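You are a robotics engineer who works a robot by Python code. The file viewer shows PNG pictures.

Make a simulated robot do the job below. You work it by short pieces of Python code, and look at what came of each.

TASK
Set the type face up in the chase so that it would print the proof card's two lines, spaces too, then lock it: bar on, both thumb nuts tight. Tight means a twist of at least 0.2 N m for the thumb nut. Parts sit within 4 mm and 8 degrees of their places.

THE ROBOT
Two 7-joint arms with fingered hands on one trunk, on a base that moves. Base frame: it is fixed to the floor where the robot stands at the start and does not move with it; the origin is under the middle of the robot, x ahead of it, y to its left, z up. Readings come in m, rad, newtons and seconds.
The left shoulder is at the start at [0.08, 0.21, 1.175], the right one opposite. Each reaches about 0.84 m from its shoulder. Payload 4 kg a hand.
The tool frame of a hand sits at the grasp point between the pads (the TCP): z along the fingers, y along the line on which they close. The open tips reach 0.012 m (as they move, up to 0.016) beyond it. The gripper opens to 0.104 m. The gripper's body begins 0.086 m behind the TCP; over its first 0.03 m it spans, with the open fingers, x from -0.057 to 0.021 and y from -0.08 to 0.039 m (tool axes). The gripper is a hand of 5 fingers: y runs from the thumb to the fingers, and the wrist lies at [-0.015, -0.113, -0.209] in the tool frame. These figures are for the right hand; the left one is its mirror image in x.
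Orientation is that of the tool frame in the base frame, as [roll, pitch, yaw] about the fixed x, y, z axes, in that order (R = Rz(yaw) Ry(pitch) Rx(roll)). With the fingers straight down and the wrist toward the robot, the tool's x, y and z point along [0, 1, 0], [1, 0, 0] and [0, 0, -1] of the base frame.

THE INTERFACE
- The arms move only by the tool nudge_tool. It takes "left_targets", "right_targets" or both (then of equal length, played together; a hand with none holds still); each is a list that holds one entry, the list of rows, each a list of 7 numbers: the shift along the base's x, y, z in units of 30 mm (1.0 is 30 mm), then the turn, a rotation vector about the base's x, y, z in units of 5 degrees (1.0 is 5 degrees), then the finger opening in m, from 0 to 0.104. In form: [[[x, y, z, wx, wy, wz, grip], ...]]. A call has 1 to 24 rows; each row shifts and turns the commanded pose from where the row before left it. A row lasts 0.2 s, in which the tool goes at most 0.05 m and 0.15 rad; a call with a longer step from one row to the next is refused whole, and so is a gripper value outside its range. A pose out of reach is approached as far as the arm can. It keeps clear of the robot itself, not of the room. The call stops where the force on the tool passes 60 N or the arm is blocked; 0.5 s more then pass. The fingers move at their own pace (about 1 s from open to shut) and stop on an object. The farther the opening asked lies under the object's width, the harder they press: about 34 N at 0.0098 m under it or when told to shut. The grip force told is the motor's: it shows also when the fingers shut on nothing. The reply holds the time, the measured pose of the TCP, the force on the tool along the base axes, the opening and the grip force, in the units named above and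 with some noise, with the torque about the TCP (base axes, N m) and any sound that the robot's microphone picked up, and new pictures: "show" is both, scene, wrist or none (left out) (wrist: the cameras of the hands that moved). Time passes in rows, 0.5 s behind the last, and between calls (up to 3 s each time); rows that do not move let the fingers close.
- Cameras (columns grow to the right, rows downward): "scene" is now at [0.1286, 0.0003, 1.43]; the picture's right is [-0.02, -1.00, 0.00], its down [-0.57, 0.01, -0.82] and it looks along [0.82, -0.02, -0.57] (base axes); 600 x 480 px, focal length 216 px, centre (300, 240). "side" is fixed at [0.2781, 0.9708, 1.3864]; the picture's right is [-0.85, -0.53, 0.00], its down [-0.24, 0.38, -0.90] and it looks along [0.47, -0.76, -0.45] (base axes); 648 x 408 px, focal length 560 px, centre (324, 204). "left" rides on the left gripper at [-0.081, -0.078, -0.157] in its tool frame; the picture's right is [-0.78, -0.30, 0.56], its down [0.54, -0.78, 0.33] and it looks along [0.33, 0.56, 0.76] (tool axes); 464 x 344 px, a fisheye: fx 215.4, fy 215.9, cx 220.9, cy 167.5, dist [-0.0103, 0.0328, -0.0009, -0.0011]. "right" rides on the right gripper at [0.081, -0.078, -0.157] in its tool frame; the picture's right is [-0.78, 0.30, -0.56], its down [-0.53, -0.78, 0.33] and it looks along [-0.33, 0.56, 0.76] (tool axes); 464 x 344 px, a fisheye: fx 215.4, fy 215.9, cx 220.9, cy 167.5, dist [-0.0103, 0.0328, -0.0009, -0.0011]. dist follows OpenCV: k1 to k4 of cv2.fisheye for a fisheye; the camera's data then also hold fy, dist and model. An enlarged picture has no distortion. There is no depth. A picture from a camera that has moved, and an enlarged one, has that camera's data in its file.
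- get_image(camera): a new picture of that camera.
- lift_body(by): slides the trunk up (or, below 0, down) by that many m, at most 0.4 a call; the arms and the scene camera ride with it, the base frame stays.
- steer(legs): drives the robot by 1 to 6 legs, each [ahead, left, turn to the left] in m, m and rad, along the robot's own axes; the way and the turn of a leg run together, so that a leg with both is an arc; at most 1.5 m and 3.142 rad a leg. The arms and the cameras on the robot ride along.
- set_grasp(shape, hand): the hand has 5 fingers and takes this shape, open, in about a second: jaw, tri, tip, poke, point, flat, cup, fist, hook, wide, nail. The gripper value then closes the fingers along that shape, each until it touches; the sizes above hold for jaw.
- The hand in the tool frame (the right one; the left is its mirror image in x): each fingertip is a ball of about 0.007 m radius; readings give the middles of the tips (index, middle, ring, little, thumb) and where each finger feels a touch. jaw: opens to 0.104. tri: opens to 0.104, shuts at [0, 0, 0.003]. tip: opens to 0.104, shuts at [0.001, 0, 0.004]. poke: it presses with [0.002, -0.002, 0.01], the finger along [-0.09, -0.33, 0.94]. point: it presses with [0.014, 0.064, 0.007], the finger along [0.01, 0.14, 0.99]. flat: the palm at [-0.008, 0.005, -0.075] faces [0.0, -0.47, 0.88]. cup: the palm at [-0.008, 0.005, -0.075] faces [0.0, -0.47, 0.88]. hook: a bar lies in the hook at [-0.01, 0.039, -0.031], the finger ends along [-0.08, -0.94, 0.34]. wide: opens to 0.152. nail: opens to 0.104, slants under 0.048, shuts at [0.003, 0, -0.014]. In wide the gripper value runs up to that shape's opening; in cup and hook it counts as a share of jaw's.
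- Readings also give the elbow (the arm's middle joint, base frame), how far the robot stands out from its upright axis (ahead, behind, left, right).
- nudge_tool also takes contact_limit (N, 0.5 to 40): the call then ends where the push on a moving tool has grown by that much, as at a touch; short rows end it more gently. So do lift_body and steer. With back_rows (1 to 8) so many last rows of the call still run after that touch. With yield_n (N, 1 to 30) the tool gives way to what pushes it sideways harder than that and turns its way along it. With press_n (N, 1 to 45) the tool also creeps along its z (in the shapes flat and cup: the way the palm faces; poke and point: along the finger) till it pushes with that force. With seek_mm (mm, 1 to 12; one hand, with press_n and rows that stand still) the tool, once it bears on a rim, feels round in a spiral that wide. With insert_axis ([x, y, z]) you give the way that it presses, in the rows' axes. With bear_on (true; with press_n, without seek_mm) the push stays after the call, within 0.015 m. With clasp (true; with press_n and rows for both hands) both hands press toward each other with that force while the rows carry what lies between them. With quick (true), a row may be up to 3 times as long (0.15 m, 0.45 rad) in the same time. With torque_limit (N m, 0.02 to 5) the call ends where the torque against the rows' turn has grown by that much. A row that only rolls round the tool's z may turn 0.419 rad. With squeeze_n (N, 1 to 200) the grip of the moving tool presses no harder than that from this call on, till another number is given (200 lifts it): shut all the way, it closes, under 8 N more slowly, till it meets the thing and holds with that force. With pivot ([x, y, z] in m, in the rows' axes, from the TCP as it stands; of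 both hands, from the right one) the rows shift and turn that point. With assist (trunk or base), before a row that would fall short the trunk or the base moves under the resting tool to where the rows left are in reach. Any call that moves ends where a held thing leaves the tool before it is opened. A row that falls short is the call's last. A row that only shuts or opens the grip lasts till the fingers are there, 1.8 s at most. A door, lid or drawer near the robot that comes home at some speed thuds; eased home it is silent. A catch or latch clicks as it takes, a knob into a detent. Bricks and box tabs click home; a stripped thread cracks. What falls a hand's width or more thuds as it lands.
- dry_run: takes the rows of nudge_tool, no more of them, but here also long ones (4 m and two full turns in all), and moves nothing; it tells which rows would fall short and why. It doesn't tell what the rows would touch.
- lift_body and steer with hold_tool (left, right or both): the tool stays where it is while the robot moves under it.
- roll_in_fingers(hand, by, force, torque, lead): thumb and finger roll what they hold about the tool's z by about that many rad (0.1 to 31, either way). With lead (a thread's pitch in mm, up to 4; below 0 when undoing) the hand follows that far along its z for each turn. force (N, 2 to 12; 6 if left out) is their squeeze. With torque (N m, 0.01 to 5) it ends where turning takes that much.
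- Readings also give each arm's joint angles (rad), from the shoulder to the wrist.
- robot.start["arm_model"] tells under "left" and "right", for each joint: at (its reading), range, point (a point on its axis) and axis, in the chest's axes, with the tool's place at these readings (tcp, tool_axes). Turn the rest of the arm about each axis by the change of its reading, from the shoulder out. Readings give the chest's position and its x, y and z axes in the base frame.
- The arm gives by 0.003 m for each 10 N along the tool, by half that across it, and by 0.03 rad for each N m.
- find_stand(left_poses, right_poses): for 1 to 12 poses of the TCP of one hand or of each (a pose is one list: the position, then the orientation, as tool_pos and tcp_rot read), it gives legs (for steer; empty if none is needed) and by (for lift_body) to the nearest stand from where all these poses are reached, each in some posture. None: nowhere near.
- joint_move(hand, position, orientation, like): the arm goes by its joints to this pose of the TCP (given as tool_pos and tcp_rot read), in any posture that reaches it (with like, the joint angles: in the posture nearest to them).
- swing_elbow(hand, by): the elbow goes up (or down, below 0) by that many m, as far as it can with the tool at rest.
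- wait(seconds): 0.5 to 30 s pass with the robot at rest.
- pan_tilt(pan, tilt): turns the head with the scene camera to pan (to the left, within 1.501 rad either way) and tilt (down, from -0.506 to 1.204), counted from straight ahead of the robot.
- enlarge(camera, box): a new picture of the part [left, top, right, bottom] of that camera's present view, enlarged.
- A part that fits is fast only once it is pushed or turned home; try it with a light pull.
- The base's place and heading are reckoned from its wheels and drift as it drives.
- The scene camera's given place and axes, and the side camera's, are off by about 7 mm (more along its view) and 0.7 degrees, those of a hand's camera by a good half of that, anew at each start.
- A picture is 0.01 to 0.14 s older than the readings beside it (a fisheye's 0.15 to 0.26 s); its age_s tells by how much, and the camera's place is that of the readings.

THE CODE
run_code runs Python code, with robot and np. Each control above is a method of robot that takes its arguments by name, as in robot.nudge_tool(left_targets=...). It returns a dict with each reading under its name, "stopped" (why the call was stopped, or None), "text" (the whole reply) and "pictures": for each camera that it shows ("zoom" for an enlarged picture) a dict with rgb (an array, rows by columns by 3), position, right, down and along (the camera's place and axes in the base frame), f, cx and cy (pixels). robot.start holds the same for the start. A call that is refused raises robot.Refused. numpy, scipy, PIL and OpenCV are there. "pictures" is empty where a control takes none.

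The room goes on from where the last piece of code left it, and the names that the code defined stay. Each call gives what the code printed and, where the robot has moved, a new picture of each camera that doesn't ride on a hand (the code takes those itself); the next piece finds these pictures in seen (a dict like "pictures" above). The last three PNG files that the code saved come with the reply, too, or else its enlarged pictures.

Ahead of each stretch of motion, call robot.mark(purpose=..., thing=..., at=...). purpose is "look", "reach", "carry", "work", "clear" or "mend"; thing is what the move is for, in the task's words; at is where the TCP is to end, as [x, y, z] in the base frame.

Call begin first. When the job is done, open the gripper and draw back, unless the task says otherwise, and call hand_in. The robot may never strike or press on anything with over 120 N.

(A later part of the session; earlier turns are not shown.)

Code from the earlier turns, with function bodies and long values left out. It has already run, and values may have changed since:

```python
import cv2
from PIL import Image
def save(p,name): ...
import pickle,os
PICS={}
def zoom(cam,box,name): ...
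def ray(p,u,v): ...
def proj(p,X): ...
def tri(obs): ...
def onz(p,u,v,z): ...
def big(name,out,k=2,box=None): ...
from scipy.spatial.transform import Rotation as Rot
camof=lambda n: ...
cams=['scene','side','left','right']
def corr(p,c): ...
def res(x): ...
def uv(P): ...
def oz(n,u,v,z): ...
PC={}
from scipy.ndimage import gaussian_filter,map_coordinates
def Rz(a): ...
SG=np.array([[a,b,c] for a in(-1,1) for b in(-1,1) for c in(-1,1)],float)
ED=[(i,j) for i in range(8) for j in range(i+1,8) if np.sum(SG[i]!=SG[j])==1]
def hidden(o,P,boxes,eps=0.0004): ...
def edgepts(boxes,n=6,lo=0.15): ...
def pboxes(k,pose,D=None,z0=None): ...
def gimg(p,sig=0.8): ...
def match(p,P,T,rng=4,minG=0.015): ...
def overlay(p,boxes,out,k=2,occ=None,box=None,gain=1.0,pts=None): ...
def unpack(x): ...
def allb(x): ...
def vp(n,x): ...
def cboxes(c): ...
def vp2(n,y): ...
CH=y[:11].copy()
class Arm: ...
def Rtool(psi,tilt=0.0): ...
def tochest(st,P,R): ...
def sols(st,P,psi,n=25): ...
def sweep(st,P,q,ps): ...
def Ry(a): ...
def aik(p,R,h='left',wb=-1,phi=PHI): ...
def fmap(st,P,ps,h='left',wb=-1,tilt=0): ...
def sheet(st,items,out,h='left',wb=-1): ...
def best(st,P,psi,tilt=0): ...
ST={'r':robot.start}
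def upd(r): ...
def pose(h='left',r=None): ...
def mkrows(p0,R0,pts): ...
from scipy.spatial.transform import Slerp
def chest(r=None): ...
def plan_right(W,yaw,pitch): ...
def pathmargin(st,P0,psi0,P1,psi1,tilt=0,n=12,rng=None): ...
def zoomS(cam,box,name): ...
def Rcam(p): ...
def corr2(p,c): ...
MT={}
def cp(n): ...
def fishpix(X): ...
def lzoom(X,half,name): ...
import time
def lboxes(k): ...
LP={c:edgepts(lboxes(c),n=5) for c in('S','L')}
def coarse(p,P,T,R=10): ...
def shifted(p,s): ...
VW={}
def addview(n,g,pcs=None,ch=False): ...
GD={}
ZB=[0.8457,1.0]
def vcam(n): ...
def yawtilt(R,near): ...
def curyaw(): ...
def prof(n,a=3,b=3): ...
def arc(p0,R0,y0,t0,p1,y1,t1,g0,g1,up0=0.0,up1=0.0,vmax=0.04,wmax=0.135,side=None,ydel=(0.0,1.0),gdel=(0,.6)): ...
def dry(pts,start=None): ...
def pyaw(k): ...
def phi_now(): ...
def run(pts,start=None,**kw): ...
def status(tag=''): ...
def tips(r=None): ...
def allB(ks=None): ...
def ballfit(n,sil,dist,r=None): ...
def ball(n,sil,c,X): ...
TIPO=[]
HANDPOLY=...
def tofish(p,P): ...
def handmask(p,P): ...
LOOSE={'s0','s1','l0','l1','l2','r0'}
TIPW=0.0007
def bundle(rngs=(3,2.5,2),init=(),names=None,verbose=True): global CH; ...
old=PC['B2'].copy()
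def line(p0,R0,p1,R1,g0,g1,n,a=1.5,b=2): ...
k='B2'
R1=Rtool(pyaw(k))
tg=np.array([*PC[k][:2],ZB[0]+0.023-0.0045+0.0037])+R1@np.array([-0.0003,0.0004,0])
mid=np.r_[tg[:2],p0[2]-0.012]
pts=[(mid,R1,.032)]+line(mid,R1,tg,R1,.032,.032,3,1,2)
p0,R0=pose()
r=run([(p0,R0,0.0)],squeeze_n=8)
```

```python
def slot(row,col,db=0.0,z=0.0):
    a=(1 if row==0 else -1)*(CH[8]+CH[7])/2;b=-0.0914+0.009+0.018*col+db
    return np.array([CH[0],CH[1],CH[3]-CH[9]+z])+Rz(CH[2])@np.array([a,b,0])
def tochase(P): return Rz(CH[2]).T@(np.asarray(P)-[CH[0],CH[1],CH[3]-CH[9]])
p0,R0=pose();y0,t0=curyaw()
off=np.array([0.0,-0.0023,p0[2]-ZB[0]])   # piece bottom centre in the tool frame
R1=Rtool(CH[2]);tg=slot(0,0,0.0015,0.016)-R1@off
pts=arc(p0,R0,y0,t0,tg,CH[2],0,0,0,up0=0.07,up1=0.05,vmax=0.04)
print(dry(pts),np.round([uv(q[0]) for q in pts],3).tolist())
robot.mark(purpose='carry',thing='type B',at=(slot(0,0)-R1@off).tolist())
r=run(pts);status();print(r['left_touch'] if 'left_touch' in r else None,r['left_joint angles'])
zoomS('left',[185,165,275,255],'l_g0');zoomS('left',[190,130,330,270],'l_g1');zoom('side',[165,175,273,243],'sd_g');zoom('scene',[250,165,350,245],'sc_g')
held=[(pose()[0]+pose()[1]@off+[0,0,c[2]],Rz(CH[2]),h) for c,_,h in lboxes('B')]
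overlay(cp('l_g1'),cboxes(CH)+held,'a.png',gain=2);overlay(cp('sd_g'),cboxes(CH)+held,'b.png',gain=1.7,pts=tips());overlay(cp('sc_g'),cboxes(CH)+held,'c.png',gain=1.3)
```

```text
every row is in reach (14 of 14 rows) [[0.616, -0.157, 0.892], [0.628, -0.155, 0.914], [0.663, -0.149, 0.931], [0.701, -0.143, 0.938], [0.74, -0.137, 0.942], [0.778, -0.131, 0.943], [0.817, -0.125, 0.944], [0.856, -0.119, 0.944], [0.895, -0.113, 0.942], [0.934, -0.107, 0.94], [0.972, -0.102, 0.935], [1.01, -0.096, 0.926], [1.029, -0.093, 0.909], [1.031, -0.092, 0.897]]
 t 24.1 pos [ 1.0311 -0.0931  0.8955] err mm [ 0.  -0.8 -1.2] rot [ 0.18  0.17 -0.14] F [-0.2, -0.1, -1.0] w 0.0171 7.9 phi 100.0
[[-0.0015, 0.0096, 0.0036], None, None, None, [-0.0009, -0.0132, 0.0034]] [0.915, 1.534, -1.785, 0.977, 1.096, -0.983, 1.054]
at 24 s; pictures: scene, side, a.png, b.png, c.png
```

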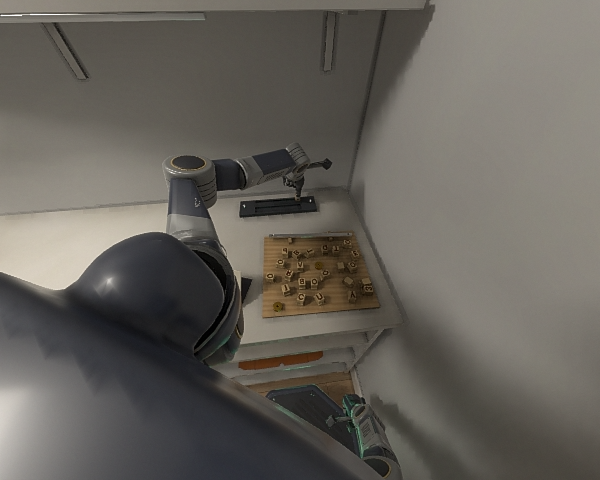

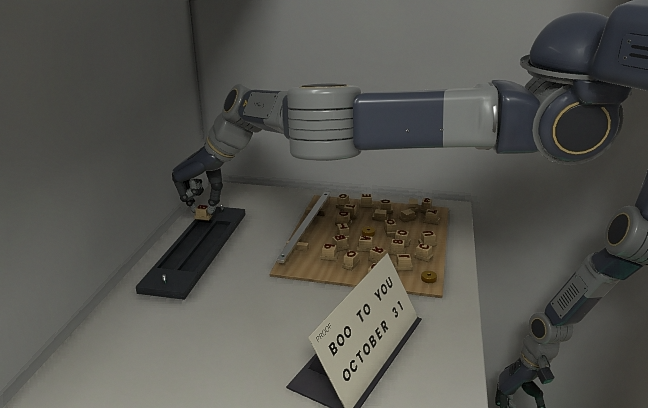

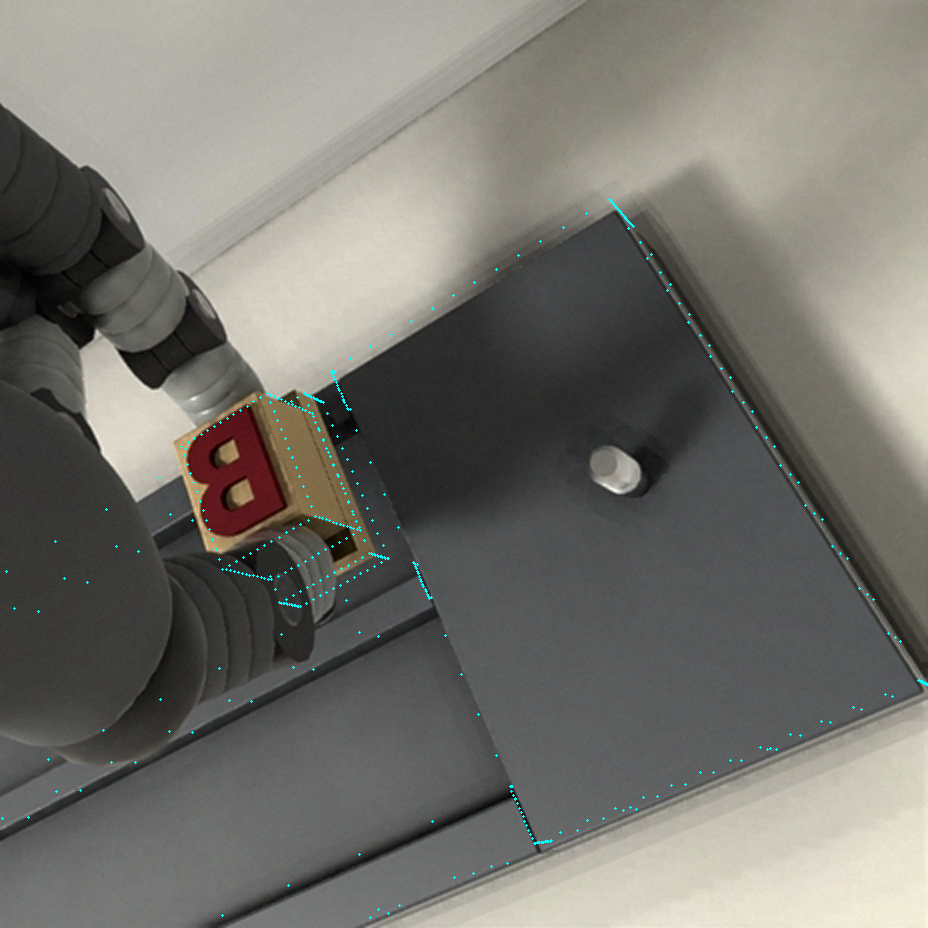

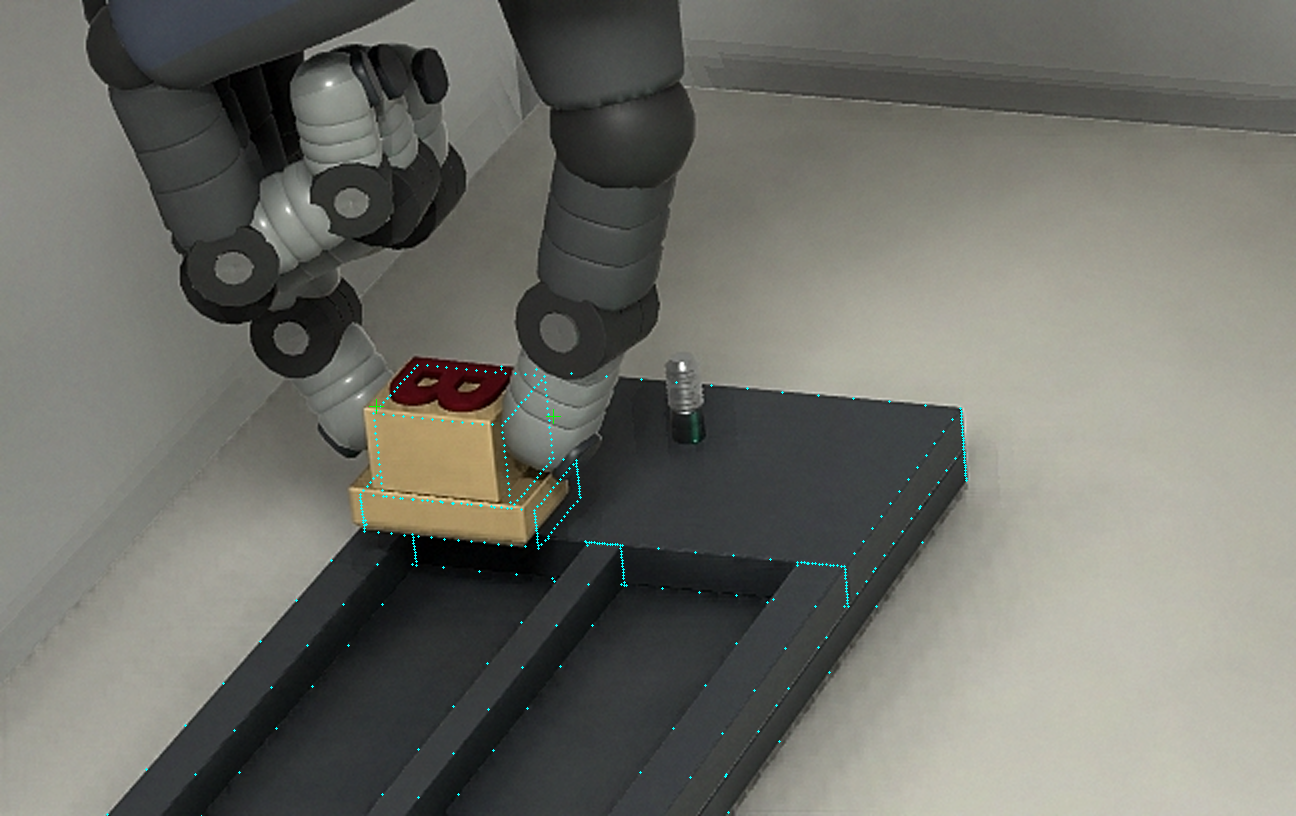

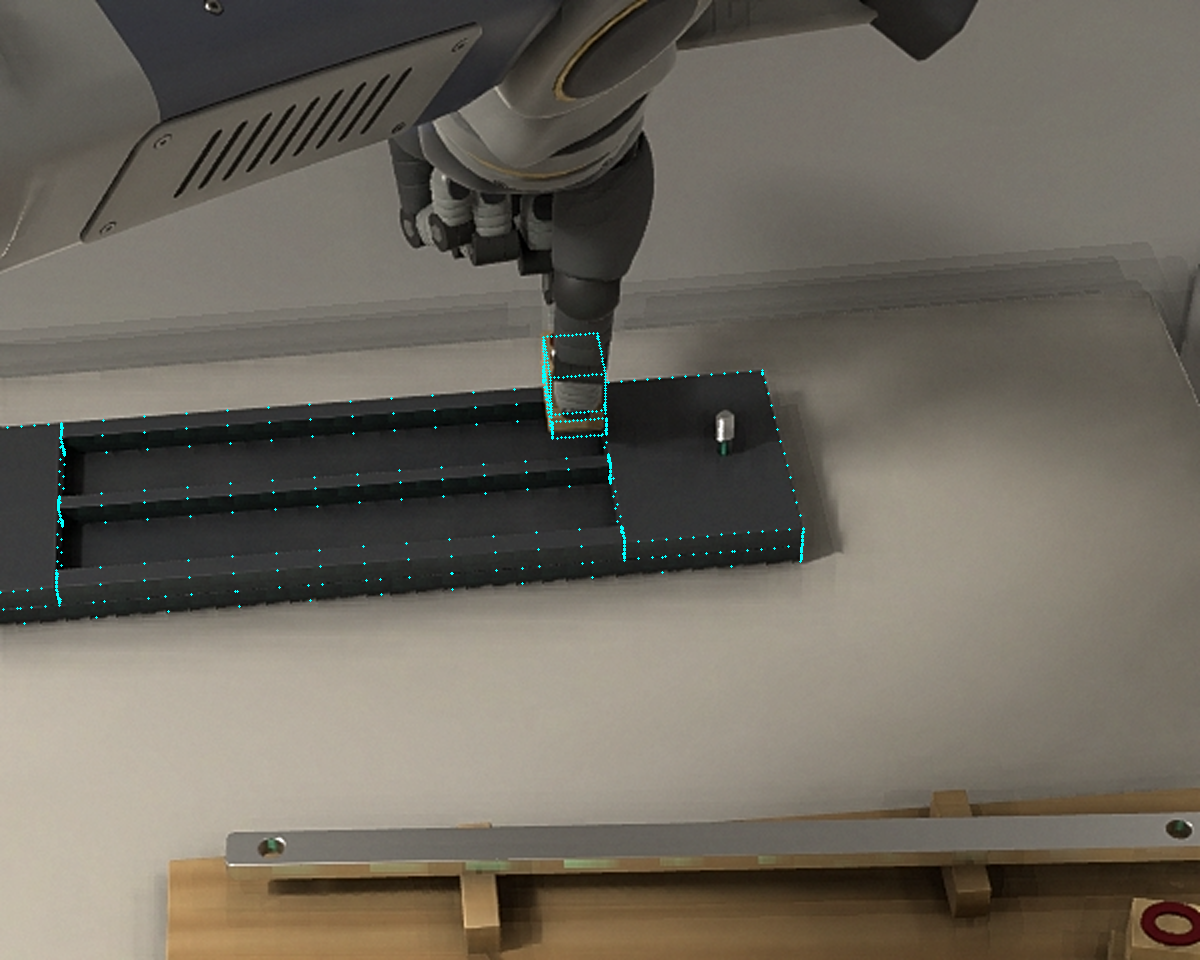

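```python
def lbx(k):
    H=0.0169 if k[0]=='S' else 0.0229
    return [(np.array([0,0,0.0046]),np.eye(3),np.array([.0149,.0089,.0033])),(np.array([0,0,(H+.0079)/2]),np.eye(3),np.array([.0109,.0089,(H-.0079)/2]))]
def place_boxes(k,p,R): return [(p+R@c,R,h) for c,_,h in lbx(k)]
LQ={c:edgepts(lbx(c),n=10,lo=.1) for c in('S','L')}
def spheres(r=None,dT=None):
    r=r or ST['r'];p,R=dT or pose('left',r);ft=np.array(r['left_fingertips']);S=[]
    def chain(c,segs,r0):
        S.append((c,r0))
        for d,L,r1 in segs:
            d=np.array(d)/np.linalg.norm(d)
            for s in np.arange(0.003,L+1e-4,0.003):S.append((c+d*s,r0+(r1-r0)*s/L))
            c=c+d*L;r0=r1
    chain(ft[0],[((0,.55,-.83),.017,.0095),((0,.25,-.97),.02,.0095),((0,0,-1),.04,.011)],.0078)
    chain(ft[4],[((0,-.5,-.87),.02,.0115),((0,-.25,-.97),.036,.012),((0,-.1,-1),.03,.018)],.0095)
    for i in(1,2,3):chain(ft[i],[((0,.4,.9),.018,.009),((0,1,0.1),.02,.01)],.008)
    return np.array([p+R@c for c,_ in S]),np.array([a for _,a in S])
def sph_hidden(o,P,S):
    Cc,rr=S;d=P-o;L=np.linalg.norm(d,axis=1);d=d/L[:,None];t=d@(Cc-o).T
    d2=np.sum((Cc-o)**2,1)[None]-t**2;pen=rr[None]**2-d2
    return ((pen>0)&(t-np.sqrt(np.maximum(pen,0))*.3<L[:,None])).any(1)
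HANDC=np.array([(0,215),(77,205),(108,172),(149,130),(176,129),(207,147),(226,180),(217,203),(219,221),(228,226),(228,252),(223,259),(200,265),(166,249),(143,293),(123,332),(118,344),(0,344)],np.float32)
PLACED={}   # name -> [a,b,z,yaw,roll,pitch] in the chase frame
def placed_pose(v): return np.array([CH[0],CH[1],CH[3]-CH[9]])+Rz(CH[2])@np.array(v[:3]),Rz(CH[2]+v[3])@Rot.from_rotvec([v[4],v[5],0]).as_matrix()
RTP=np.array([[0,1,0],[1,0,0],[0,0,-1.]])
def chase_pts():
    B=cboxes(CH);P=[];T=[]
    for c,R,hf in B:
        V=c+(SG*hf)@R.T
        for i,j in ED:
            L=np.linalg.norm(V[j]-V[i]);n=int(L/0.003)
            if n<3:continue
            ts=((np.arange(n)+.5)/n)[:,None];P.append(V[i]+ts*(V[j]-V[i]));T.append(np.tile((V[j]-V[i])/L,(n,1)))
    P=np.vstack(P);T=np.vstack(T);L=np.array([tochase(p) for p in P]);Tl=T@Rz(CH[2])
    top=np.abs(L[:,2]-CH[9])<1e-4
    seam=(np.abs(Tl[:,0])>.9)&(np.abs(np.abs(L[:,1])-CH[6]/2)<1e-4)&((np.abs(L[:,0])<CH[8]/2+.001)|(np.abs(L[:,0])>CH[8]/2+CH[7]-.001))
    flo=(np.abs(L[:,2])<1e-4)&(np.abs(L[:,0])<CH[5]/2-.003)&(np.abs(L[:,1])<CH[6]/2+.001)
    ok=(top|flo)&~seam;return P[ok],T[ok],np.where(top[ok],1,.5)
def shoot(X,tag='m'):
    lzoom(X,68,'l_%s1'%tag);lzoom(X,42,'l_%s0'%tag)
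    u,v=proj(cp('sd0'),X);zoom('side',[int(u-54),int(v-36),int(u+54),int(v+32)],'sd_'+tag)
    u,v=proj(corr2(seen_scene(),MT['scene']),X);zoom('scene',[int(u-50),int(v-40),int(u+50),int(v+40)],'sc_'+tag)
    return ['l_%s1'%tag,'l_%s0'%tag,'sd_'+tag,'sc_'+tag]
def seen_scene(): return robot.get_image(camera='scene')['pictures']['scene']
def fitchase(views,k=None,off=None,hrot=None,free=(),dT0=None,show=True,zs=0.0007):
    pT,RT=pose();Pc,Tc,Wc=chase_pts();free=list(free)
    x=np.r_[np.zeros(6) if dT0 is None else dT0,np.zeros(4),np.zeros(3) if off is None else off,np.zeros(3) if hrot is None else hrot,np.concatenate([PLACED[f] for f in free]) if free else []]
    x0=x.copy();x0[:6]=0
    sig=np.r_[[.0015]*3,[.004]*3,[.7]*2,[.5]*2,.002,.0008,zs,.06,.06,.06,np.tile([.001,.003,.002,.03,.03,.03],len(free))]
    def tool(x): return pT+x[:3],Rot.from_rotvec(x[3:6]).as_matrix()@RT
    def cam(n,x):
        if n[0]=='l':
            p=cp(n);t,R=tool(x);D=R@RT.T;q=dict(p);q['position']=t+D@(p['position']-pT)
            for a in('right','down','along'):q[a]=D@p[a]
            return q
        return shifted(corr2(PICS[n],MT[camof(n)]+GD['side' if n[:2]=='sd' else 's3']),x[6:8] if n[:2]=='sd' else x[8:10])
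    def objs(x):
        O={n:placed_pose(v) for n,v in PLACED.items()}
        for i,f in enumerate(free):O[f]=placed_pose(x[16+6*i:22+6*i])
        if k:t,R=tool(x);O[k]=(t+R@x[10:13],R@Rot.from_rotvec(x[13:16]).as_matrix()@RTP)
        return O
    act=([k] if k else [])+free
    def allp(x):
        O=objs(x);return np.vstack([Pc]+[O[n][0]+LQ['S' if n[0]=='S' else 'L'][0]@O[n][1].T for n in act]),O
    ids=np.r_[np.full(len(Pc),-1),np.repeat(np.arange(len(act)),len(LQ['L'][0]))];W0=np.r_[Wc,np.ones(len(ids)-len(Wc))]
    for it,rng in enumerate((3.5,4,3,2.2,2)):
        P,O=allp(x);T=np.vstack([Tc]+[LQ['S' if n[0]=='S' else 'L'][1]@O[n][1].T for n in act])
        B=cboxes(CH)+[b for n in O for b in place_boxes(n,*O[n])]+EXTRA;S=spheres(dT=tool(x));M=[]
        for n in views:
            p=cam(n,x);q=proj(p,P);H_,W_=p['rgb'].shape[:2]
            i=np.where((q[:,0]>3)&(q[:,1]>3)&(q[:,0]<W_-3)&(q[:,1]<H_-3))[0]
            i=i[~hidden(p['position'],P[i],B,0.0002)&~sph_hidden(p['position'],P[i],S)]
            if n[0]=='l':i=i[np.array([cv2.pointPolygonTest(HANDC,(float(a),float(b)),False)<0 for a,b in tofish(p,P[i])],bool)]
            mmpx=np.median((P[i]-p['position'])@p['along'])/p['f']*1000
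            for g in range(-1,len(act)):
                j=i[ids[i]==g];pp=p
                if len(j)<4:continue
                if it==0:
                    if n[-1]=='0' or (n[:2]=='sc' and g>=0):continue
                    if n[0]=='l' or g>=0:pp=shifted(p,coarse(p,P[j],T[j],int(min(14,(2.8 if g<0 else 2)/mmpx))))
                q,nn,ok,w=match(pp,P[j],T[j],rng*max(.6,.3/mmpx)**.7,0.025)
                M.append((n,j[ok],q[ok],nn[ok],(w*W0[j])[ok]*min(1,mmpx/.25)))
        def f(x):
            P=allp(x)[0];cs={n:cam(n,x) for n in views};return np.concatenate([((proj(cs[n],P[i])-q)*nn).sum(1)*w for n,i,q,nn,w in M])
        r0=f(x);J=np.stack([(f(x+1e-5*e)-r0)/1e-5 for e in np.eye(len(x))],1);dx=np.zeros(len(x))
        for _ in range(8):
            rr=r0+J@dx;w=(1/(1+(rr/.7)**2) if _ else np.ones(len(rr)))/.8**2
            A=J.T@(J*w[:,None])+np.diag(1/sig**2);dx=-np.linalg.solve(A,J.T@(w*r0)+(x-x0)/sig**2)
        x=x+dx
    O=objs(x);out=dict(x=x,tool=tool(x),rms=float(np.sqrt(np.mean(f(x)**2))),O=O,cams={n:cam(n,x) for n in views})
    for i,fn in enumerate(free):PLACED[fn]=x[16+6*i:22+6*i].copy()
    print('  fit rms %.2f'%out['rms'],'tool d',np.round(x[:3]*1000,1),np.round(np.degrees(x[3:6]),2),'px',np.round(x[6:10],1),end=' ')
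    if k:
        rv=Rot.from_matrix(Rz(CH[2]).T@O[k][1]).as_rotvec();out['rv']=rv
        print('\n  held',k,'abz',np.round(tochase(O[k][0])*1000,2),'rot',np.round(np.degrees(rv),1),'in tool',np.round(x[10:13]*1000,1),np.round(np.degrees(x[13:16]),1),end=' ')
    for fn in free:print('\n  set',fn,np.round(PLACED[fn][:3]*1000,2),np.round(np.degrees(PLACED[fn][3:]),1),end=' ')
    print()
    if show:
        B=[b for n in O for b in place_boxes(n,*O[n])]+cboxes(CH)
        overlay(out['cams'][views[1]],B,'t1.png',gain=1.8,k=1);overlay(out['cams'][views[2]],B,'t2.png',gain=1.7,k=2,box=(170,90,480,322))
        Image.fromarray(np.hstack([np.array(Image.open('t1.png')),np.array(Image.open('t2.png'))])).save('fit.png');os.remove('t1.png');os.remove('t2.png')
    return out
EXTRA=[]
vs=shoot(pose()[0]-[0,0,.012]);t0=time.time()
F=fitchase(vs,'B2',off);print(time.time()-t0,np.round(tochase(slot(0,0))*1000,2))
B=place_boxes('B2',*F['O']['B2'])+cboxes(CH);overlay(F['cams'][vs[0]],B,'a.png',gain=2);overlay(F['cams'][vs[1]],B,'b.png',gain=2)
```

```text
fit rms 0.39 tool d [0.6 0.9 0.3] [ 0.39 -1.36  0.09] px [ 0.7 -0.4 -0.1  0. ] 
  held B2 abz [ 19.59 -80.76  16.74] rot [-2.6 -0.3 -0.5] in tool [ 0.2 -2.1 21.6] [ 1.  -2.7  0.5] 
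1.1448614597320557 [ 18.3 -82.4   0. ]
at 24 s; pictures: fit.png, a.png, b.png
```

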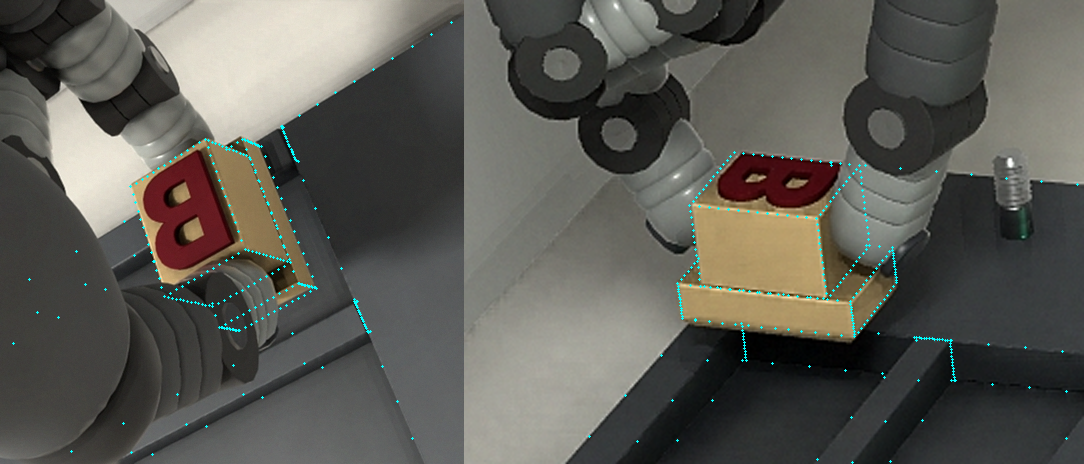

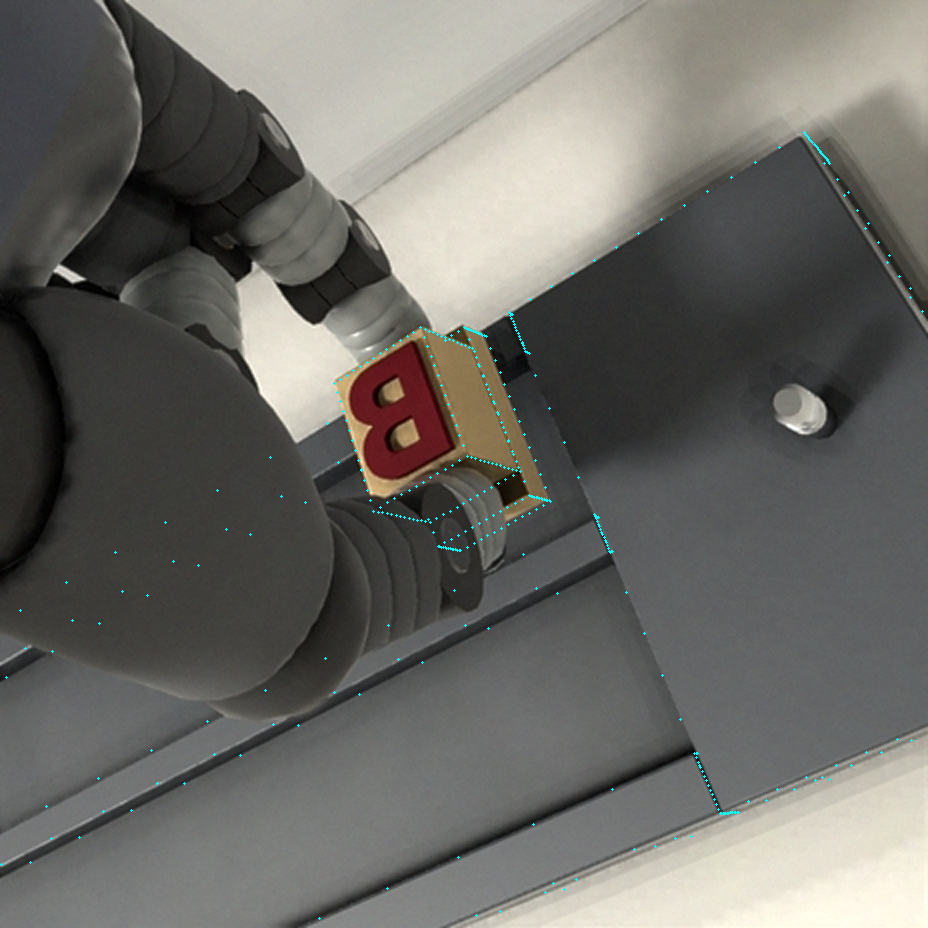

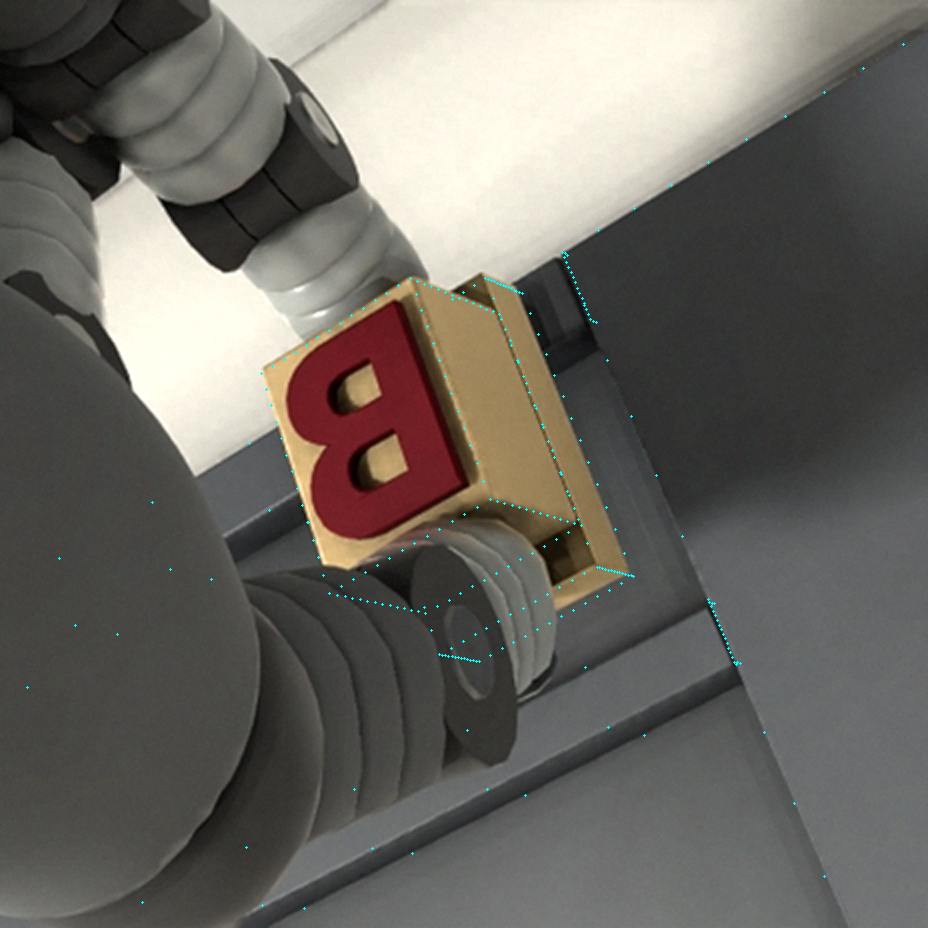

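```python
def overlay2(p,P,out,k=2,gain=2,box=None):
    im=np.clip(np.asarray(p['rgb'])*float(gain),0,255).astype(np.uint8);x0=y0=0
    if box:x0,y0=box[:2];im=im[box[1]:box[3],box[0]:box[2]]
    im=cv2.resize(im,None,fx=k,fy=k,interpolation=cv2.INTER_CUBIC)
    for u,v in (proj(p,P)-[x0,y0])*k:
        if abs(u)<5000 and abs(v)<5000: cv2.circle(im,(int(u),int(v)),1,(0,255,255),-1)
    Image.fromarray(im).save(out)
Pc,Tc,Wc=chase_pts()
zoomS('left',[150,120,374,344],'l_w')
overlay2(F['cams']['l_m1'],Pc[Wc==1],'a.png');overlay2(cp('l_w'),Pc[Wc==1],'b.png')
print({a:b for a,b in PICS['l_m1'].items() if a not in('rgb',)})
```

```text
{'position': array([0.9561, 0.1618, 1.0528]), 'right': array([-0.0077, -0.8292, -0.5589]), 'down': array([-0.9151,  0.2311, -0.3302]), 'along': array([ 0.403 ,  0.509 , -0.7606]), 'f': 640.8, 'cx': 176.5, 'cy': 81.3, 'age_s': 0.259, 'tool': (array([1.0008, 0.2652, 0.8955]), array([[-0.34871594,  0.93722401, -0.00288755],
       [ 0.93721993,  0.34872426,  0.00319351],
       [ 0.00399999, -0.00159264, -0.99999073]]))}
at 24 s; pictures: l_w.png, a.png, b.png
```

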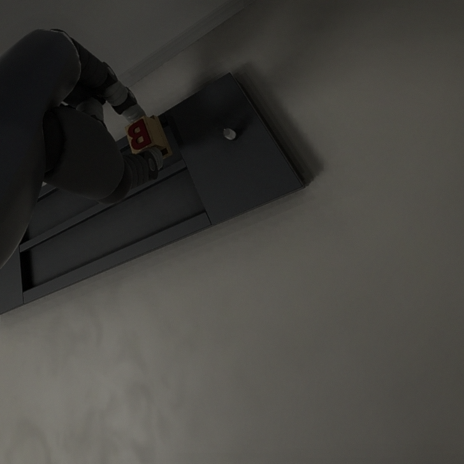

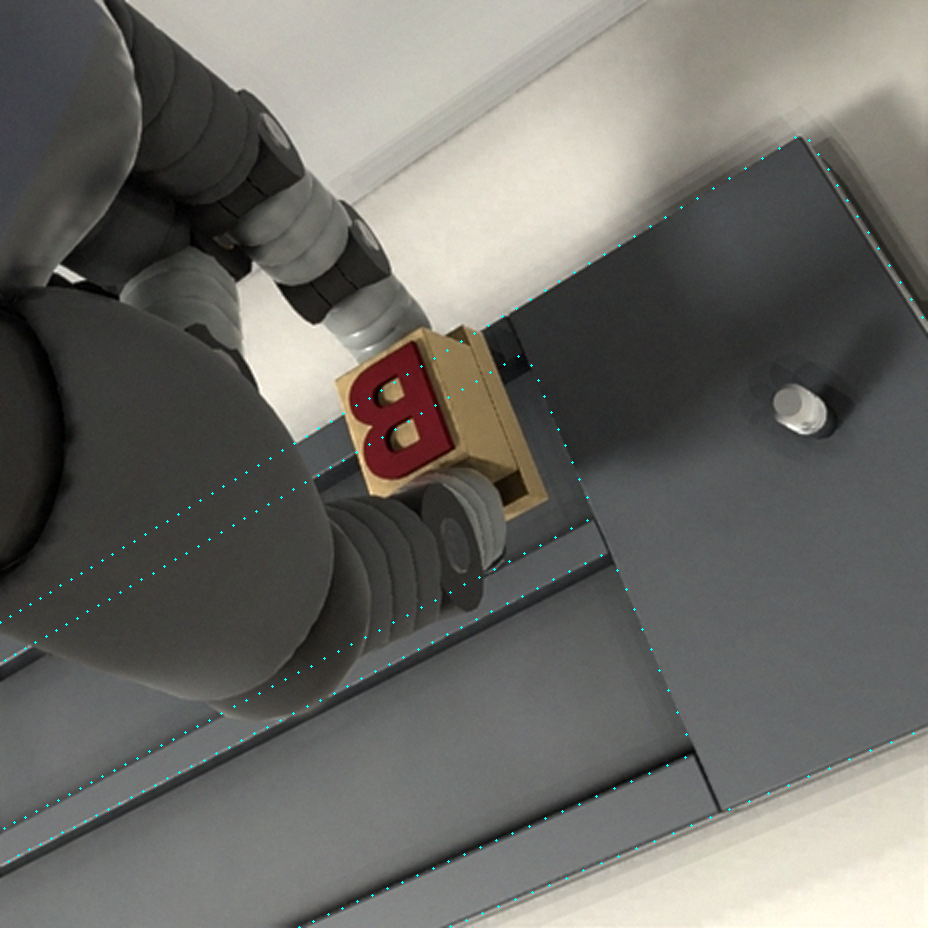

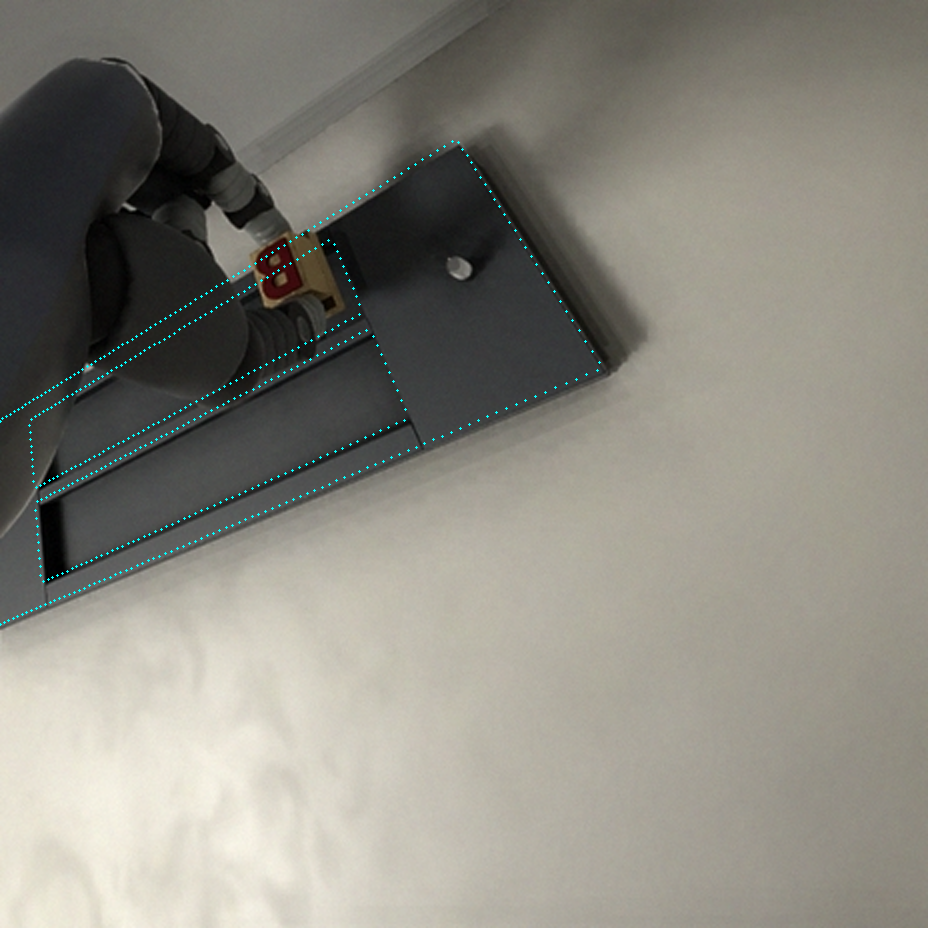

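```python
def match(p,P,T,rng=4,minG=0.015,Bd=None):
    g,red=gimg(p);q=proj(p,P);t=proj(p,P+1e-4*T)-q;t/=np.linalg.norm(t,axis=1)[:,None]+1e-12
    n=np.stack([-t[:,1],t[:,0]],1);ss=np.arange(-rng,rng+.01,.25)
    S=q[:,None]+n[:,None]*ss[None,:,None]
    def smp(I,S): return map_coordinates(I,[S[...,1]-.5,S[...,0]-.5],order=1,mode='nearest')
    G=0
    for a in(-1.5,0,1.5):
        Sa=S+a*t[:,None];G=G+(smp(g,Sa+.5*n[:,None])-smp(g,Sa-.5*n[:,None]))/3
    if Bd is None:G=np.abs(G)
    else:
        sg=np.sign(((proj(p,P+1e-4*Bd)-q)*n).sum(1))[:,None];G=np.where(np.abs(Bd).sum(1)[:,None]==0,np.abs(G),np.maximum(G*sg,1e-6))
    G=G*(smp(red,S)<0.06)
    sc=G*np.exp(-(ss/rng)**2*1.0);i=sc.argmax(1);Gm=G[np.arange(len(i)),i]
    ic=np.clip(i,1,len(ss)-2);ar=np.arange(len(i))
    ok=(Gm>minG)&(i>0)&(i<len(ss)-1)&(G[ar,ic-1]>0)&(G[ar,ic+1]>0)&(q[:,0]>4)&(q[:,1]>4)&(q[:,0]<g.shape[1]-4)&(q[:,1]<g.shape[0]-4)
    return q+n*ss[i][:,None],n,ok,np.minimum(Gm/0.06,1)
def chase_pts(c=None):
    x0,y0,a,zt,L,Wd,Lp,Wp,rib,dep,H=CH if c is None else c
    E=[]   # p0,p1,outward normal of the upright face,kind,n
    for s in(-1,1):
        for z,kd in((0,1),(-H,3)):
            E.append(((s*Wd/2,-L/2,z),(s*Wd/2,L/2,z),(s,0,0),kd,80));E.append(((-Wd/2,s*L/2,z),(Wd/2,s*L/2,z),(0,s,0),kd,26))
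        for z,kd in((0,0),(-dep,2)):
            E.append(((s*rib/2,-Lp/2,z),(s*rib/2,Lp/2,z),(s,0,0),kd,55));E.append(((s*(rib/2+Wp),-Lp/2,z),(s*(rib/2+Wp),Lp/2,z),(-s,0,0),kd,55))
            for t in(-1,1):E.append(((s*(rib/2+.001),t*Lp/2,z),(s*(rib/2+Wp-.001),t*Lp/2,z),(0,-t,0),kd,16))
    P=[];T=[];N=[];K=[]
    for p0,p1,nn,kd,n in E:
        p0=np.array(p0);p1=np.array(p1);ts=((np.arange(n)+.5)/n)[:,None];P.append(p0+ts*(p1-p0));T+=[(p1-p0)/np.linalg.norm(p1-p0)]*n;N+=[nn]*n;K+=[kd]*n
    R=Rz(a);return np.vstack(P)@R.T+[x0,y0,zt],np.array(T)@R.T,np.array(N,float)@R.T,np.array(K)
def chase_pol(p,P,N,K):
    d=p['position']-P;d/=np.linalg.norm(d,axis=1)[:,None];fv=(d*N).sum(1)
    Bd=np.where(((K==0)|((K==1)&(fv>0)))[:,None],-N,N)
    w=np.where(K<2,1.,.4)*np.where((fv>-.02)&(fv<.06),.15,1)*np.where((K==1)&(fv>0),.5,1)
    return Bd,w
def fitchase(views,k=None,off=None,hrot=None,free=(),show=True,zs=0.001,chdim=False):
    global CH
    pT,RT=PICS[views[0]]['tool'];Pc,Tc,Nc,Kc=chase_pts();free=list(free)
    x=np.r_[np.zeros(6),np.zeros(4),np.zeros(3) if off is None else off,np.zeros(3) if hrot is None else hrot,np.concatenate([PLACED[f] for f in free]) if free else []]
    x0=x.copy();x[:6]=ST.get('dT',np.zeros(6));x0[:6]=ST.get('dT0',np.zeros(6))
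    sig=np.r_[[.0015]*3,[.0025]*3,[.7]*2,[.5]*2,.002,.0008,zs,.06,.06,.06,np.tile([.001,.003,.002,.03,.03,.03],len(free))]
    def tool(x): return pT+x[:3],Rot.from_rotvec(x[3:6]).as_matrix()@RT
    def cam(n,x):
        if n[0]=='l':
            p=cp(n);t,R=tool(x);D=R@RT.T;q=dict(p);q['position']=t+D@(p['position']-pT)
            for a in('right','down','along'):q[a]=D@p[a]
            return q
        return shifted(corr2(PICS[n],MT[camof(n)]+GD['side' if n[:2]=='sd' else 's3']),x[6:8] if n[:2]=='sd' else x[8:10])
    def objs(x):
        O={n:placed_pose(v) for n,v in PLACED.items()}
        for i,f in enumerate(free):O[f]=placed_pose(x[16+6*i:22+6*i])
        if k:t,R=tool(x);O[k]=(t+R@x[10:13],R@Rot.from_rotvec(x[13:16]).as_matrix()@RTP)
        return O
    act=([k] if k else [])+free
    def allp(x):
        O=objs(x);return np.vstack([Pc]+[O[n][0]+LQ['S' if n[0]=='S' else 'L'][0]@O[n][1].T for n in act]),O
    ids=np.r_[np.full(len(Pc),-1),np.repeat(np.arange(len(act)),len(LQ['L'][0]))]
    for it,rng in enumerate((3.5,4,3,2.2,2)):
        P,O=allp(x);T=np.vstack([Tc]+[LQ['S' if n[0]=='S' else 'L'][1]@O[n][1].T for n in act])
        PB=[b for n in O for b in place_boxes(n,*O[n])];B=cboxes(CH)+PB+EXTRA;S=spheres(dT=tool(x));M=[]
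        for n in views:
            p=cam(n,x);q=proj(p,P);H_,W_=p['rgb'].shape[:2];Bd,Wc=chase_pol(p,Pc,Nc,Kc);W0=np.r_[Wc,np.ones(len(ids)-len(Wc))]
            i=np.where((q[:,0]>3)&(q[:,1]>3)&(q[:,0]<W_-3)&(q[:,1]<H_-3))[0]
            i=i[~hidden(p['position'],P[i],B,0.0002)&~sph_hidden(p['position'],P[i],S)]
            i=i[(ids[i]>=0)|~hidden(p['position'],P[i],PB,-0.0012)]
            if n[0]=='l':i=i[np.array([cv2.pointPolygonTest(HANDC,(float(a),float(b)),False)<0 for a,b in tofish(p,P[i])],bool)]
            if len(i)<4:continue
            mmpx=np.median((P[i]-p['position'])@p['along'])/p['f']*1000
            for g in range(-1,len(act)):
                j=i[ids[i]==g];pp=p
                if len(j)<4:continue
                if it==0:
                    if n[-1]=='0' or (n[:2]=='sc' and g>=0):continue
                    if n[0]=='l' or g>=0:pp=shifted(p,coarse(p,P[j],T[j],int(min(14,(2.5 if g<0 else 2)/mmpx))))
                q,nn,ok,w=match(pp,P[j],T[j],rng*max(.6,.3/mmpx)**.7,0.02,Bd[j] if g<0 else None)
                M.append((n,j[ok],q[ok],nn[ok],(w*W0[j])[ok]*min(1,mmpx/.25)))
        def f(x):
            P=allp(x)[0];cs={n:cam(n,x) for n in views};return np.concatenate([((proj(cs[n],P[i])-q)*nn).sum(1)*w for n,i,q,nn,w in M])
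        r0=f(x);J=np.stack([(f(x+1e-5*e)-r0)/1e-5 for e in np.eye(len(x))],1);dx=np.zeros(len(x))
        for _ in range(8):
            rr=r0+J@dx;w=(1/(1+(rr/.7)**2) if _ else np.ones(len(rr)))/1.0**2
            A=J.T@(J*w[:,None])+np.diag(1/sig**2);dx=-np.linalg.solve(A,J.T@(w*r0)+(x-x0)/sig**2)
        x=x+dx
    O=objs(x);out=dict(x=x,tool=tool(x),rms=float(np.sqrt(np.mean(f(x)**2))),O=O,cams={n:cam(n,x) for n in views},M=M)
    for i,fn in enumerate(free):PLACED[fn]=x[16+6*i:22+6*i].copy()
    print('  fit rms %.2f'%out['rms'],'tool d',np.round(x[:3]*1000,1),np.round(np.degrees(x[3:6]),2),'px',np.round(x[6:10],1),end=' ')
    if k:
        rv=Rot.from_matrix(Rz(CH[2]).T@O[k][1]).as_rotvec();out['rv']=rv
        print('\n  held',k,'abz',np.round(tochase(O[k][0])*1000,2),'rot',np.round(np.degrees(rv),1),'in tool',np.round(x[10:13]*1000,1),np.round(np.degrees(x[13:16]),1),end=' ')
    for fn in free:print('\n  set',fn,np.round(PLACED[fn][:3]*1000,2),np.round(np.degrees(PLACED[fn][3:]),1),end=' ')
    print()
    if show:
        B=[b for n in O if n in act for b in place_boxes(n,*O[n])]+cboxes(CH);oc=[b for n in O if n not in act for b in place_boxes(n,*O[n])]
        overlay(out['cams'][views[1]],B,'t1.png',gain=1.8,k=1,occ=oc);overlay(out['cams'][views[2]],B,'t2.png',gain=1.7,k=2,box=(170,90,480,322),occ=oc)
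        Image.fromarray(np.hstack([np.array(Image.open('t1.png')),np.array(Image.open('t2.png'))])).save(show if isinstance(show,str) else 'fit.png');os.remove('t1.png');os.remove('t2.png')
    return out
F=fitchase(vs+['l_w'],'B2',off)
Pc,Tc,Nc,Kc=chase_pts();v=~hidden(F['cams']['l_m1']['position'],Pc,cboxes(CH),.0002)
overlay2(F['cams']['l_m1'],Pc[v],'a.png');overlay2(F['cams']['l_w'],Pc[v][::2],'b.png',k=3,box=(0,50,330,330))
```

```text
fit rms 0.33 tool d [1.2 0.2 1.7] [ 0.25 -0.07  0.04] px [ 0.3 -0.1 -0.3  0. ] 
  held B2 abz [ 19.6  -81.11  16.79] rot [-3.3 -1.3 -1. ] in tool [ 0.7 -2.  23.1] [-1.3 -3.7  0.8]
at 24 s; pictures: fit.png, a.png, b.png
```

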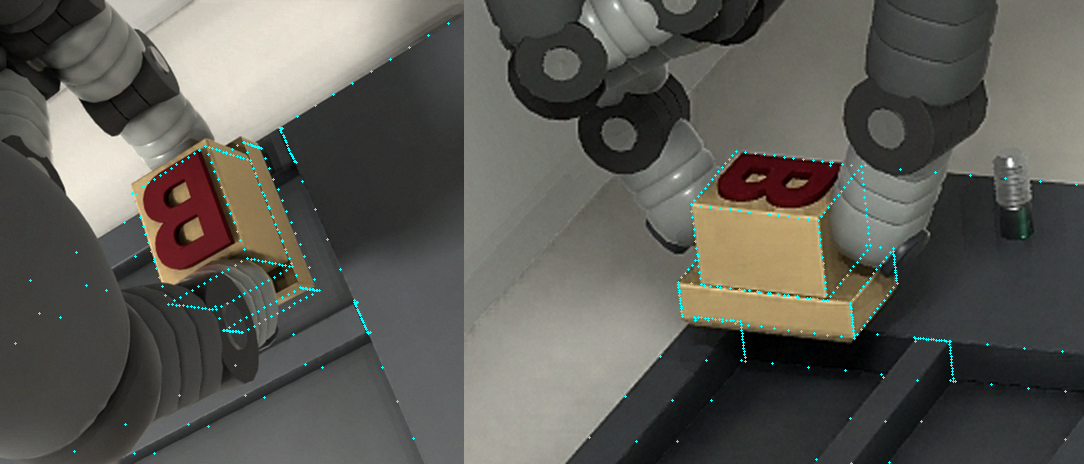

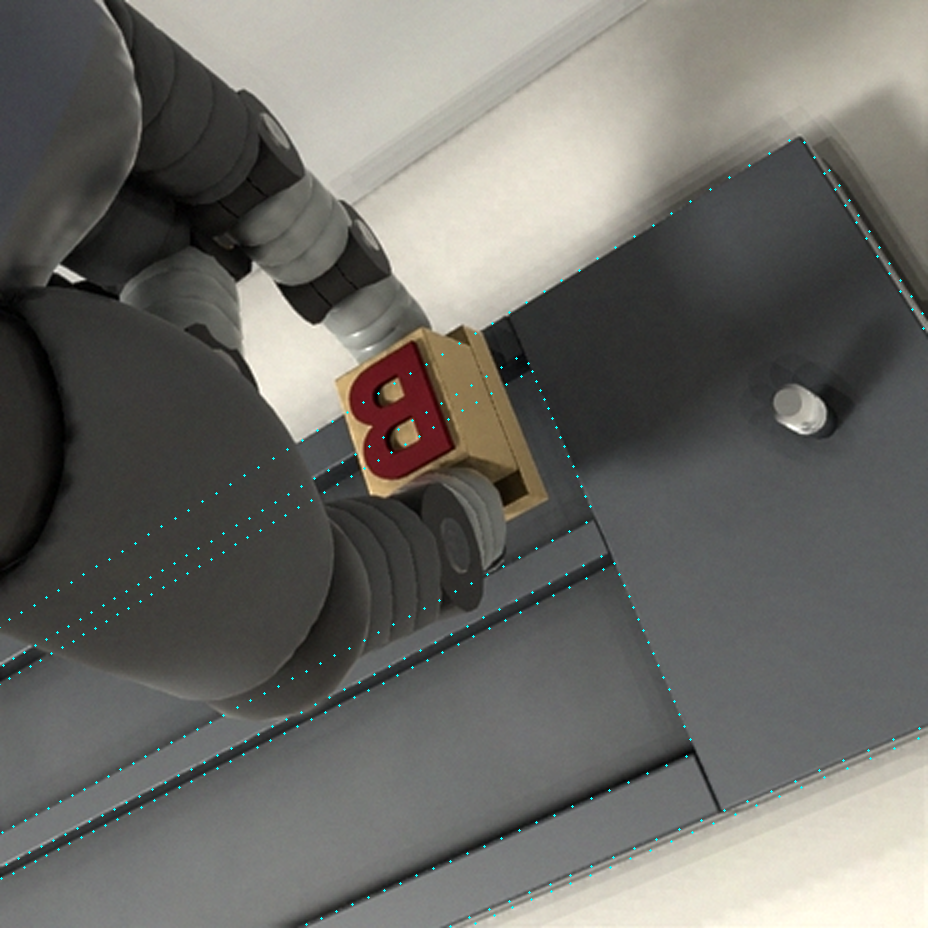

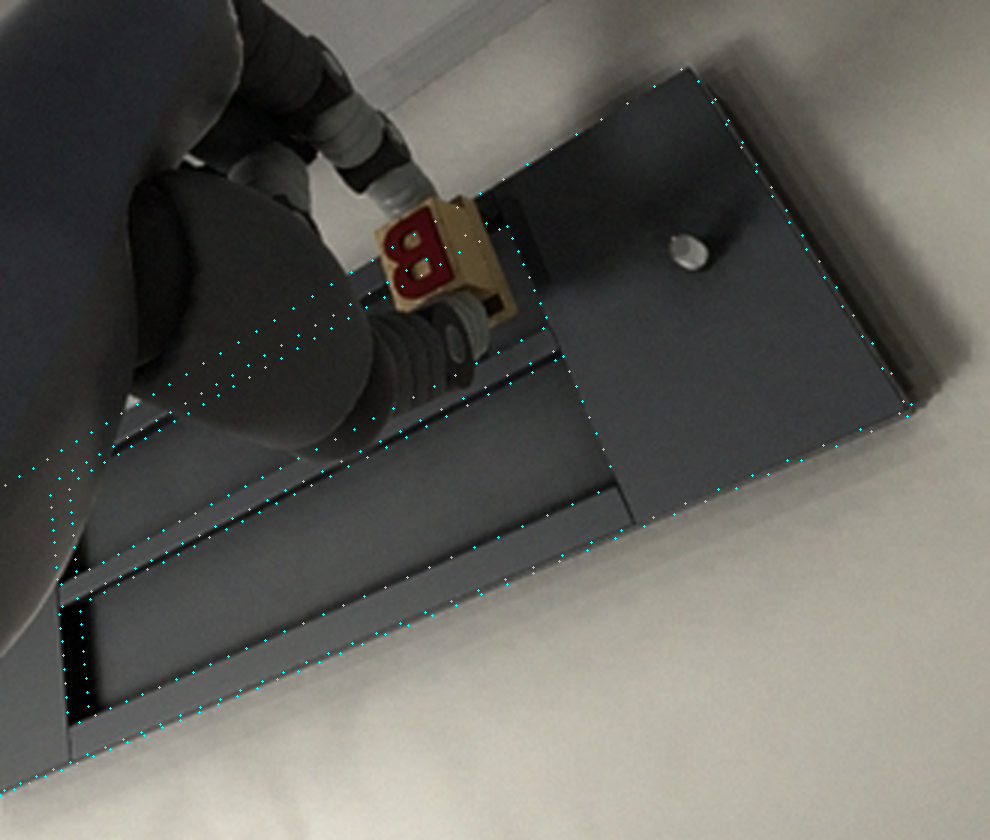

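```python
r=upd(robot.wait(seconds=0.5));status()
vs=shoot(pose()[0]-[0,0,.012]);zoomS('left',[150,120,374,344],'l_w');print(PICS['l_w']['age_s'])
F=fitchase(vs+['l_w'],'B2',off)
```

```text
t 24.6 pos [ 1.031  -0.0931  0.8951] err mm [-0.1 -0.9 -1.6] rot [ 0.23  0.05 -0.14] F [0.7, -0.2, 0.5] w 0.0171 7.8 phi 100.0
0.234
  fit rms 0.33 tool d [ 0.9  0.1 -0.3] [ 0.23 -0.12  0.01] px [ 0.3 -0.1 -0.1  0. ] 
  held B2 abz [ 19.52 -81.16  15.9 ] rot [-1.6 -0.1 -1.2] in tool [ 0.6 -1.6 21.5] [ 0.1 -2.   1. ]
at 25 s; pictures: scene, side, sc_m.png, l_w.png, fit.png
```

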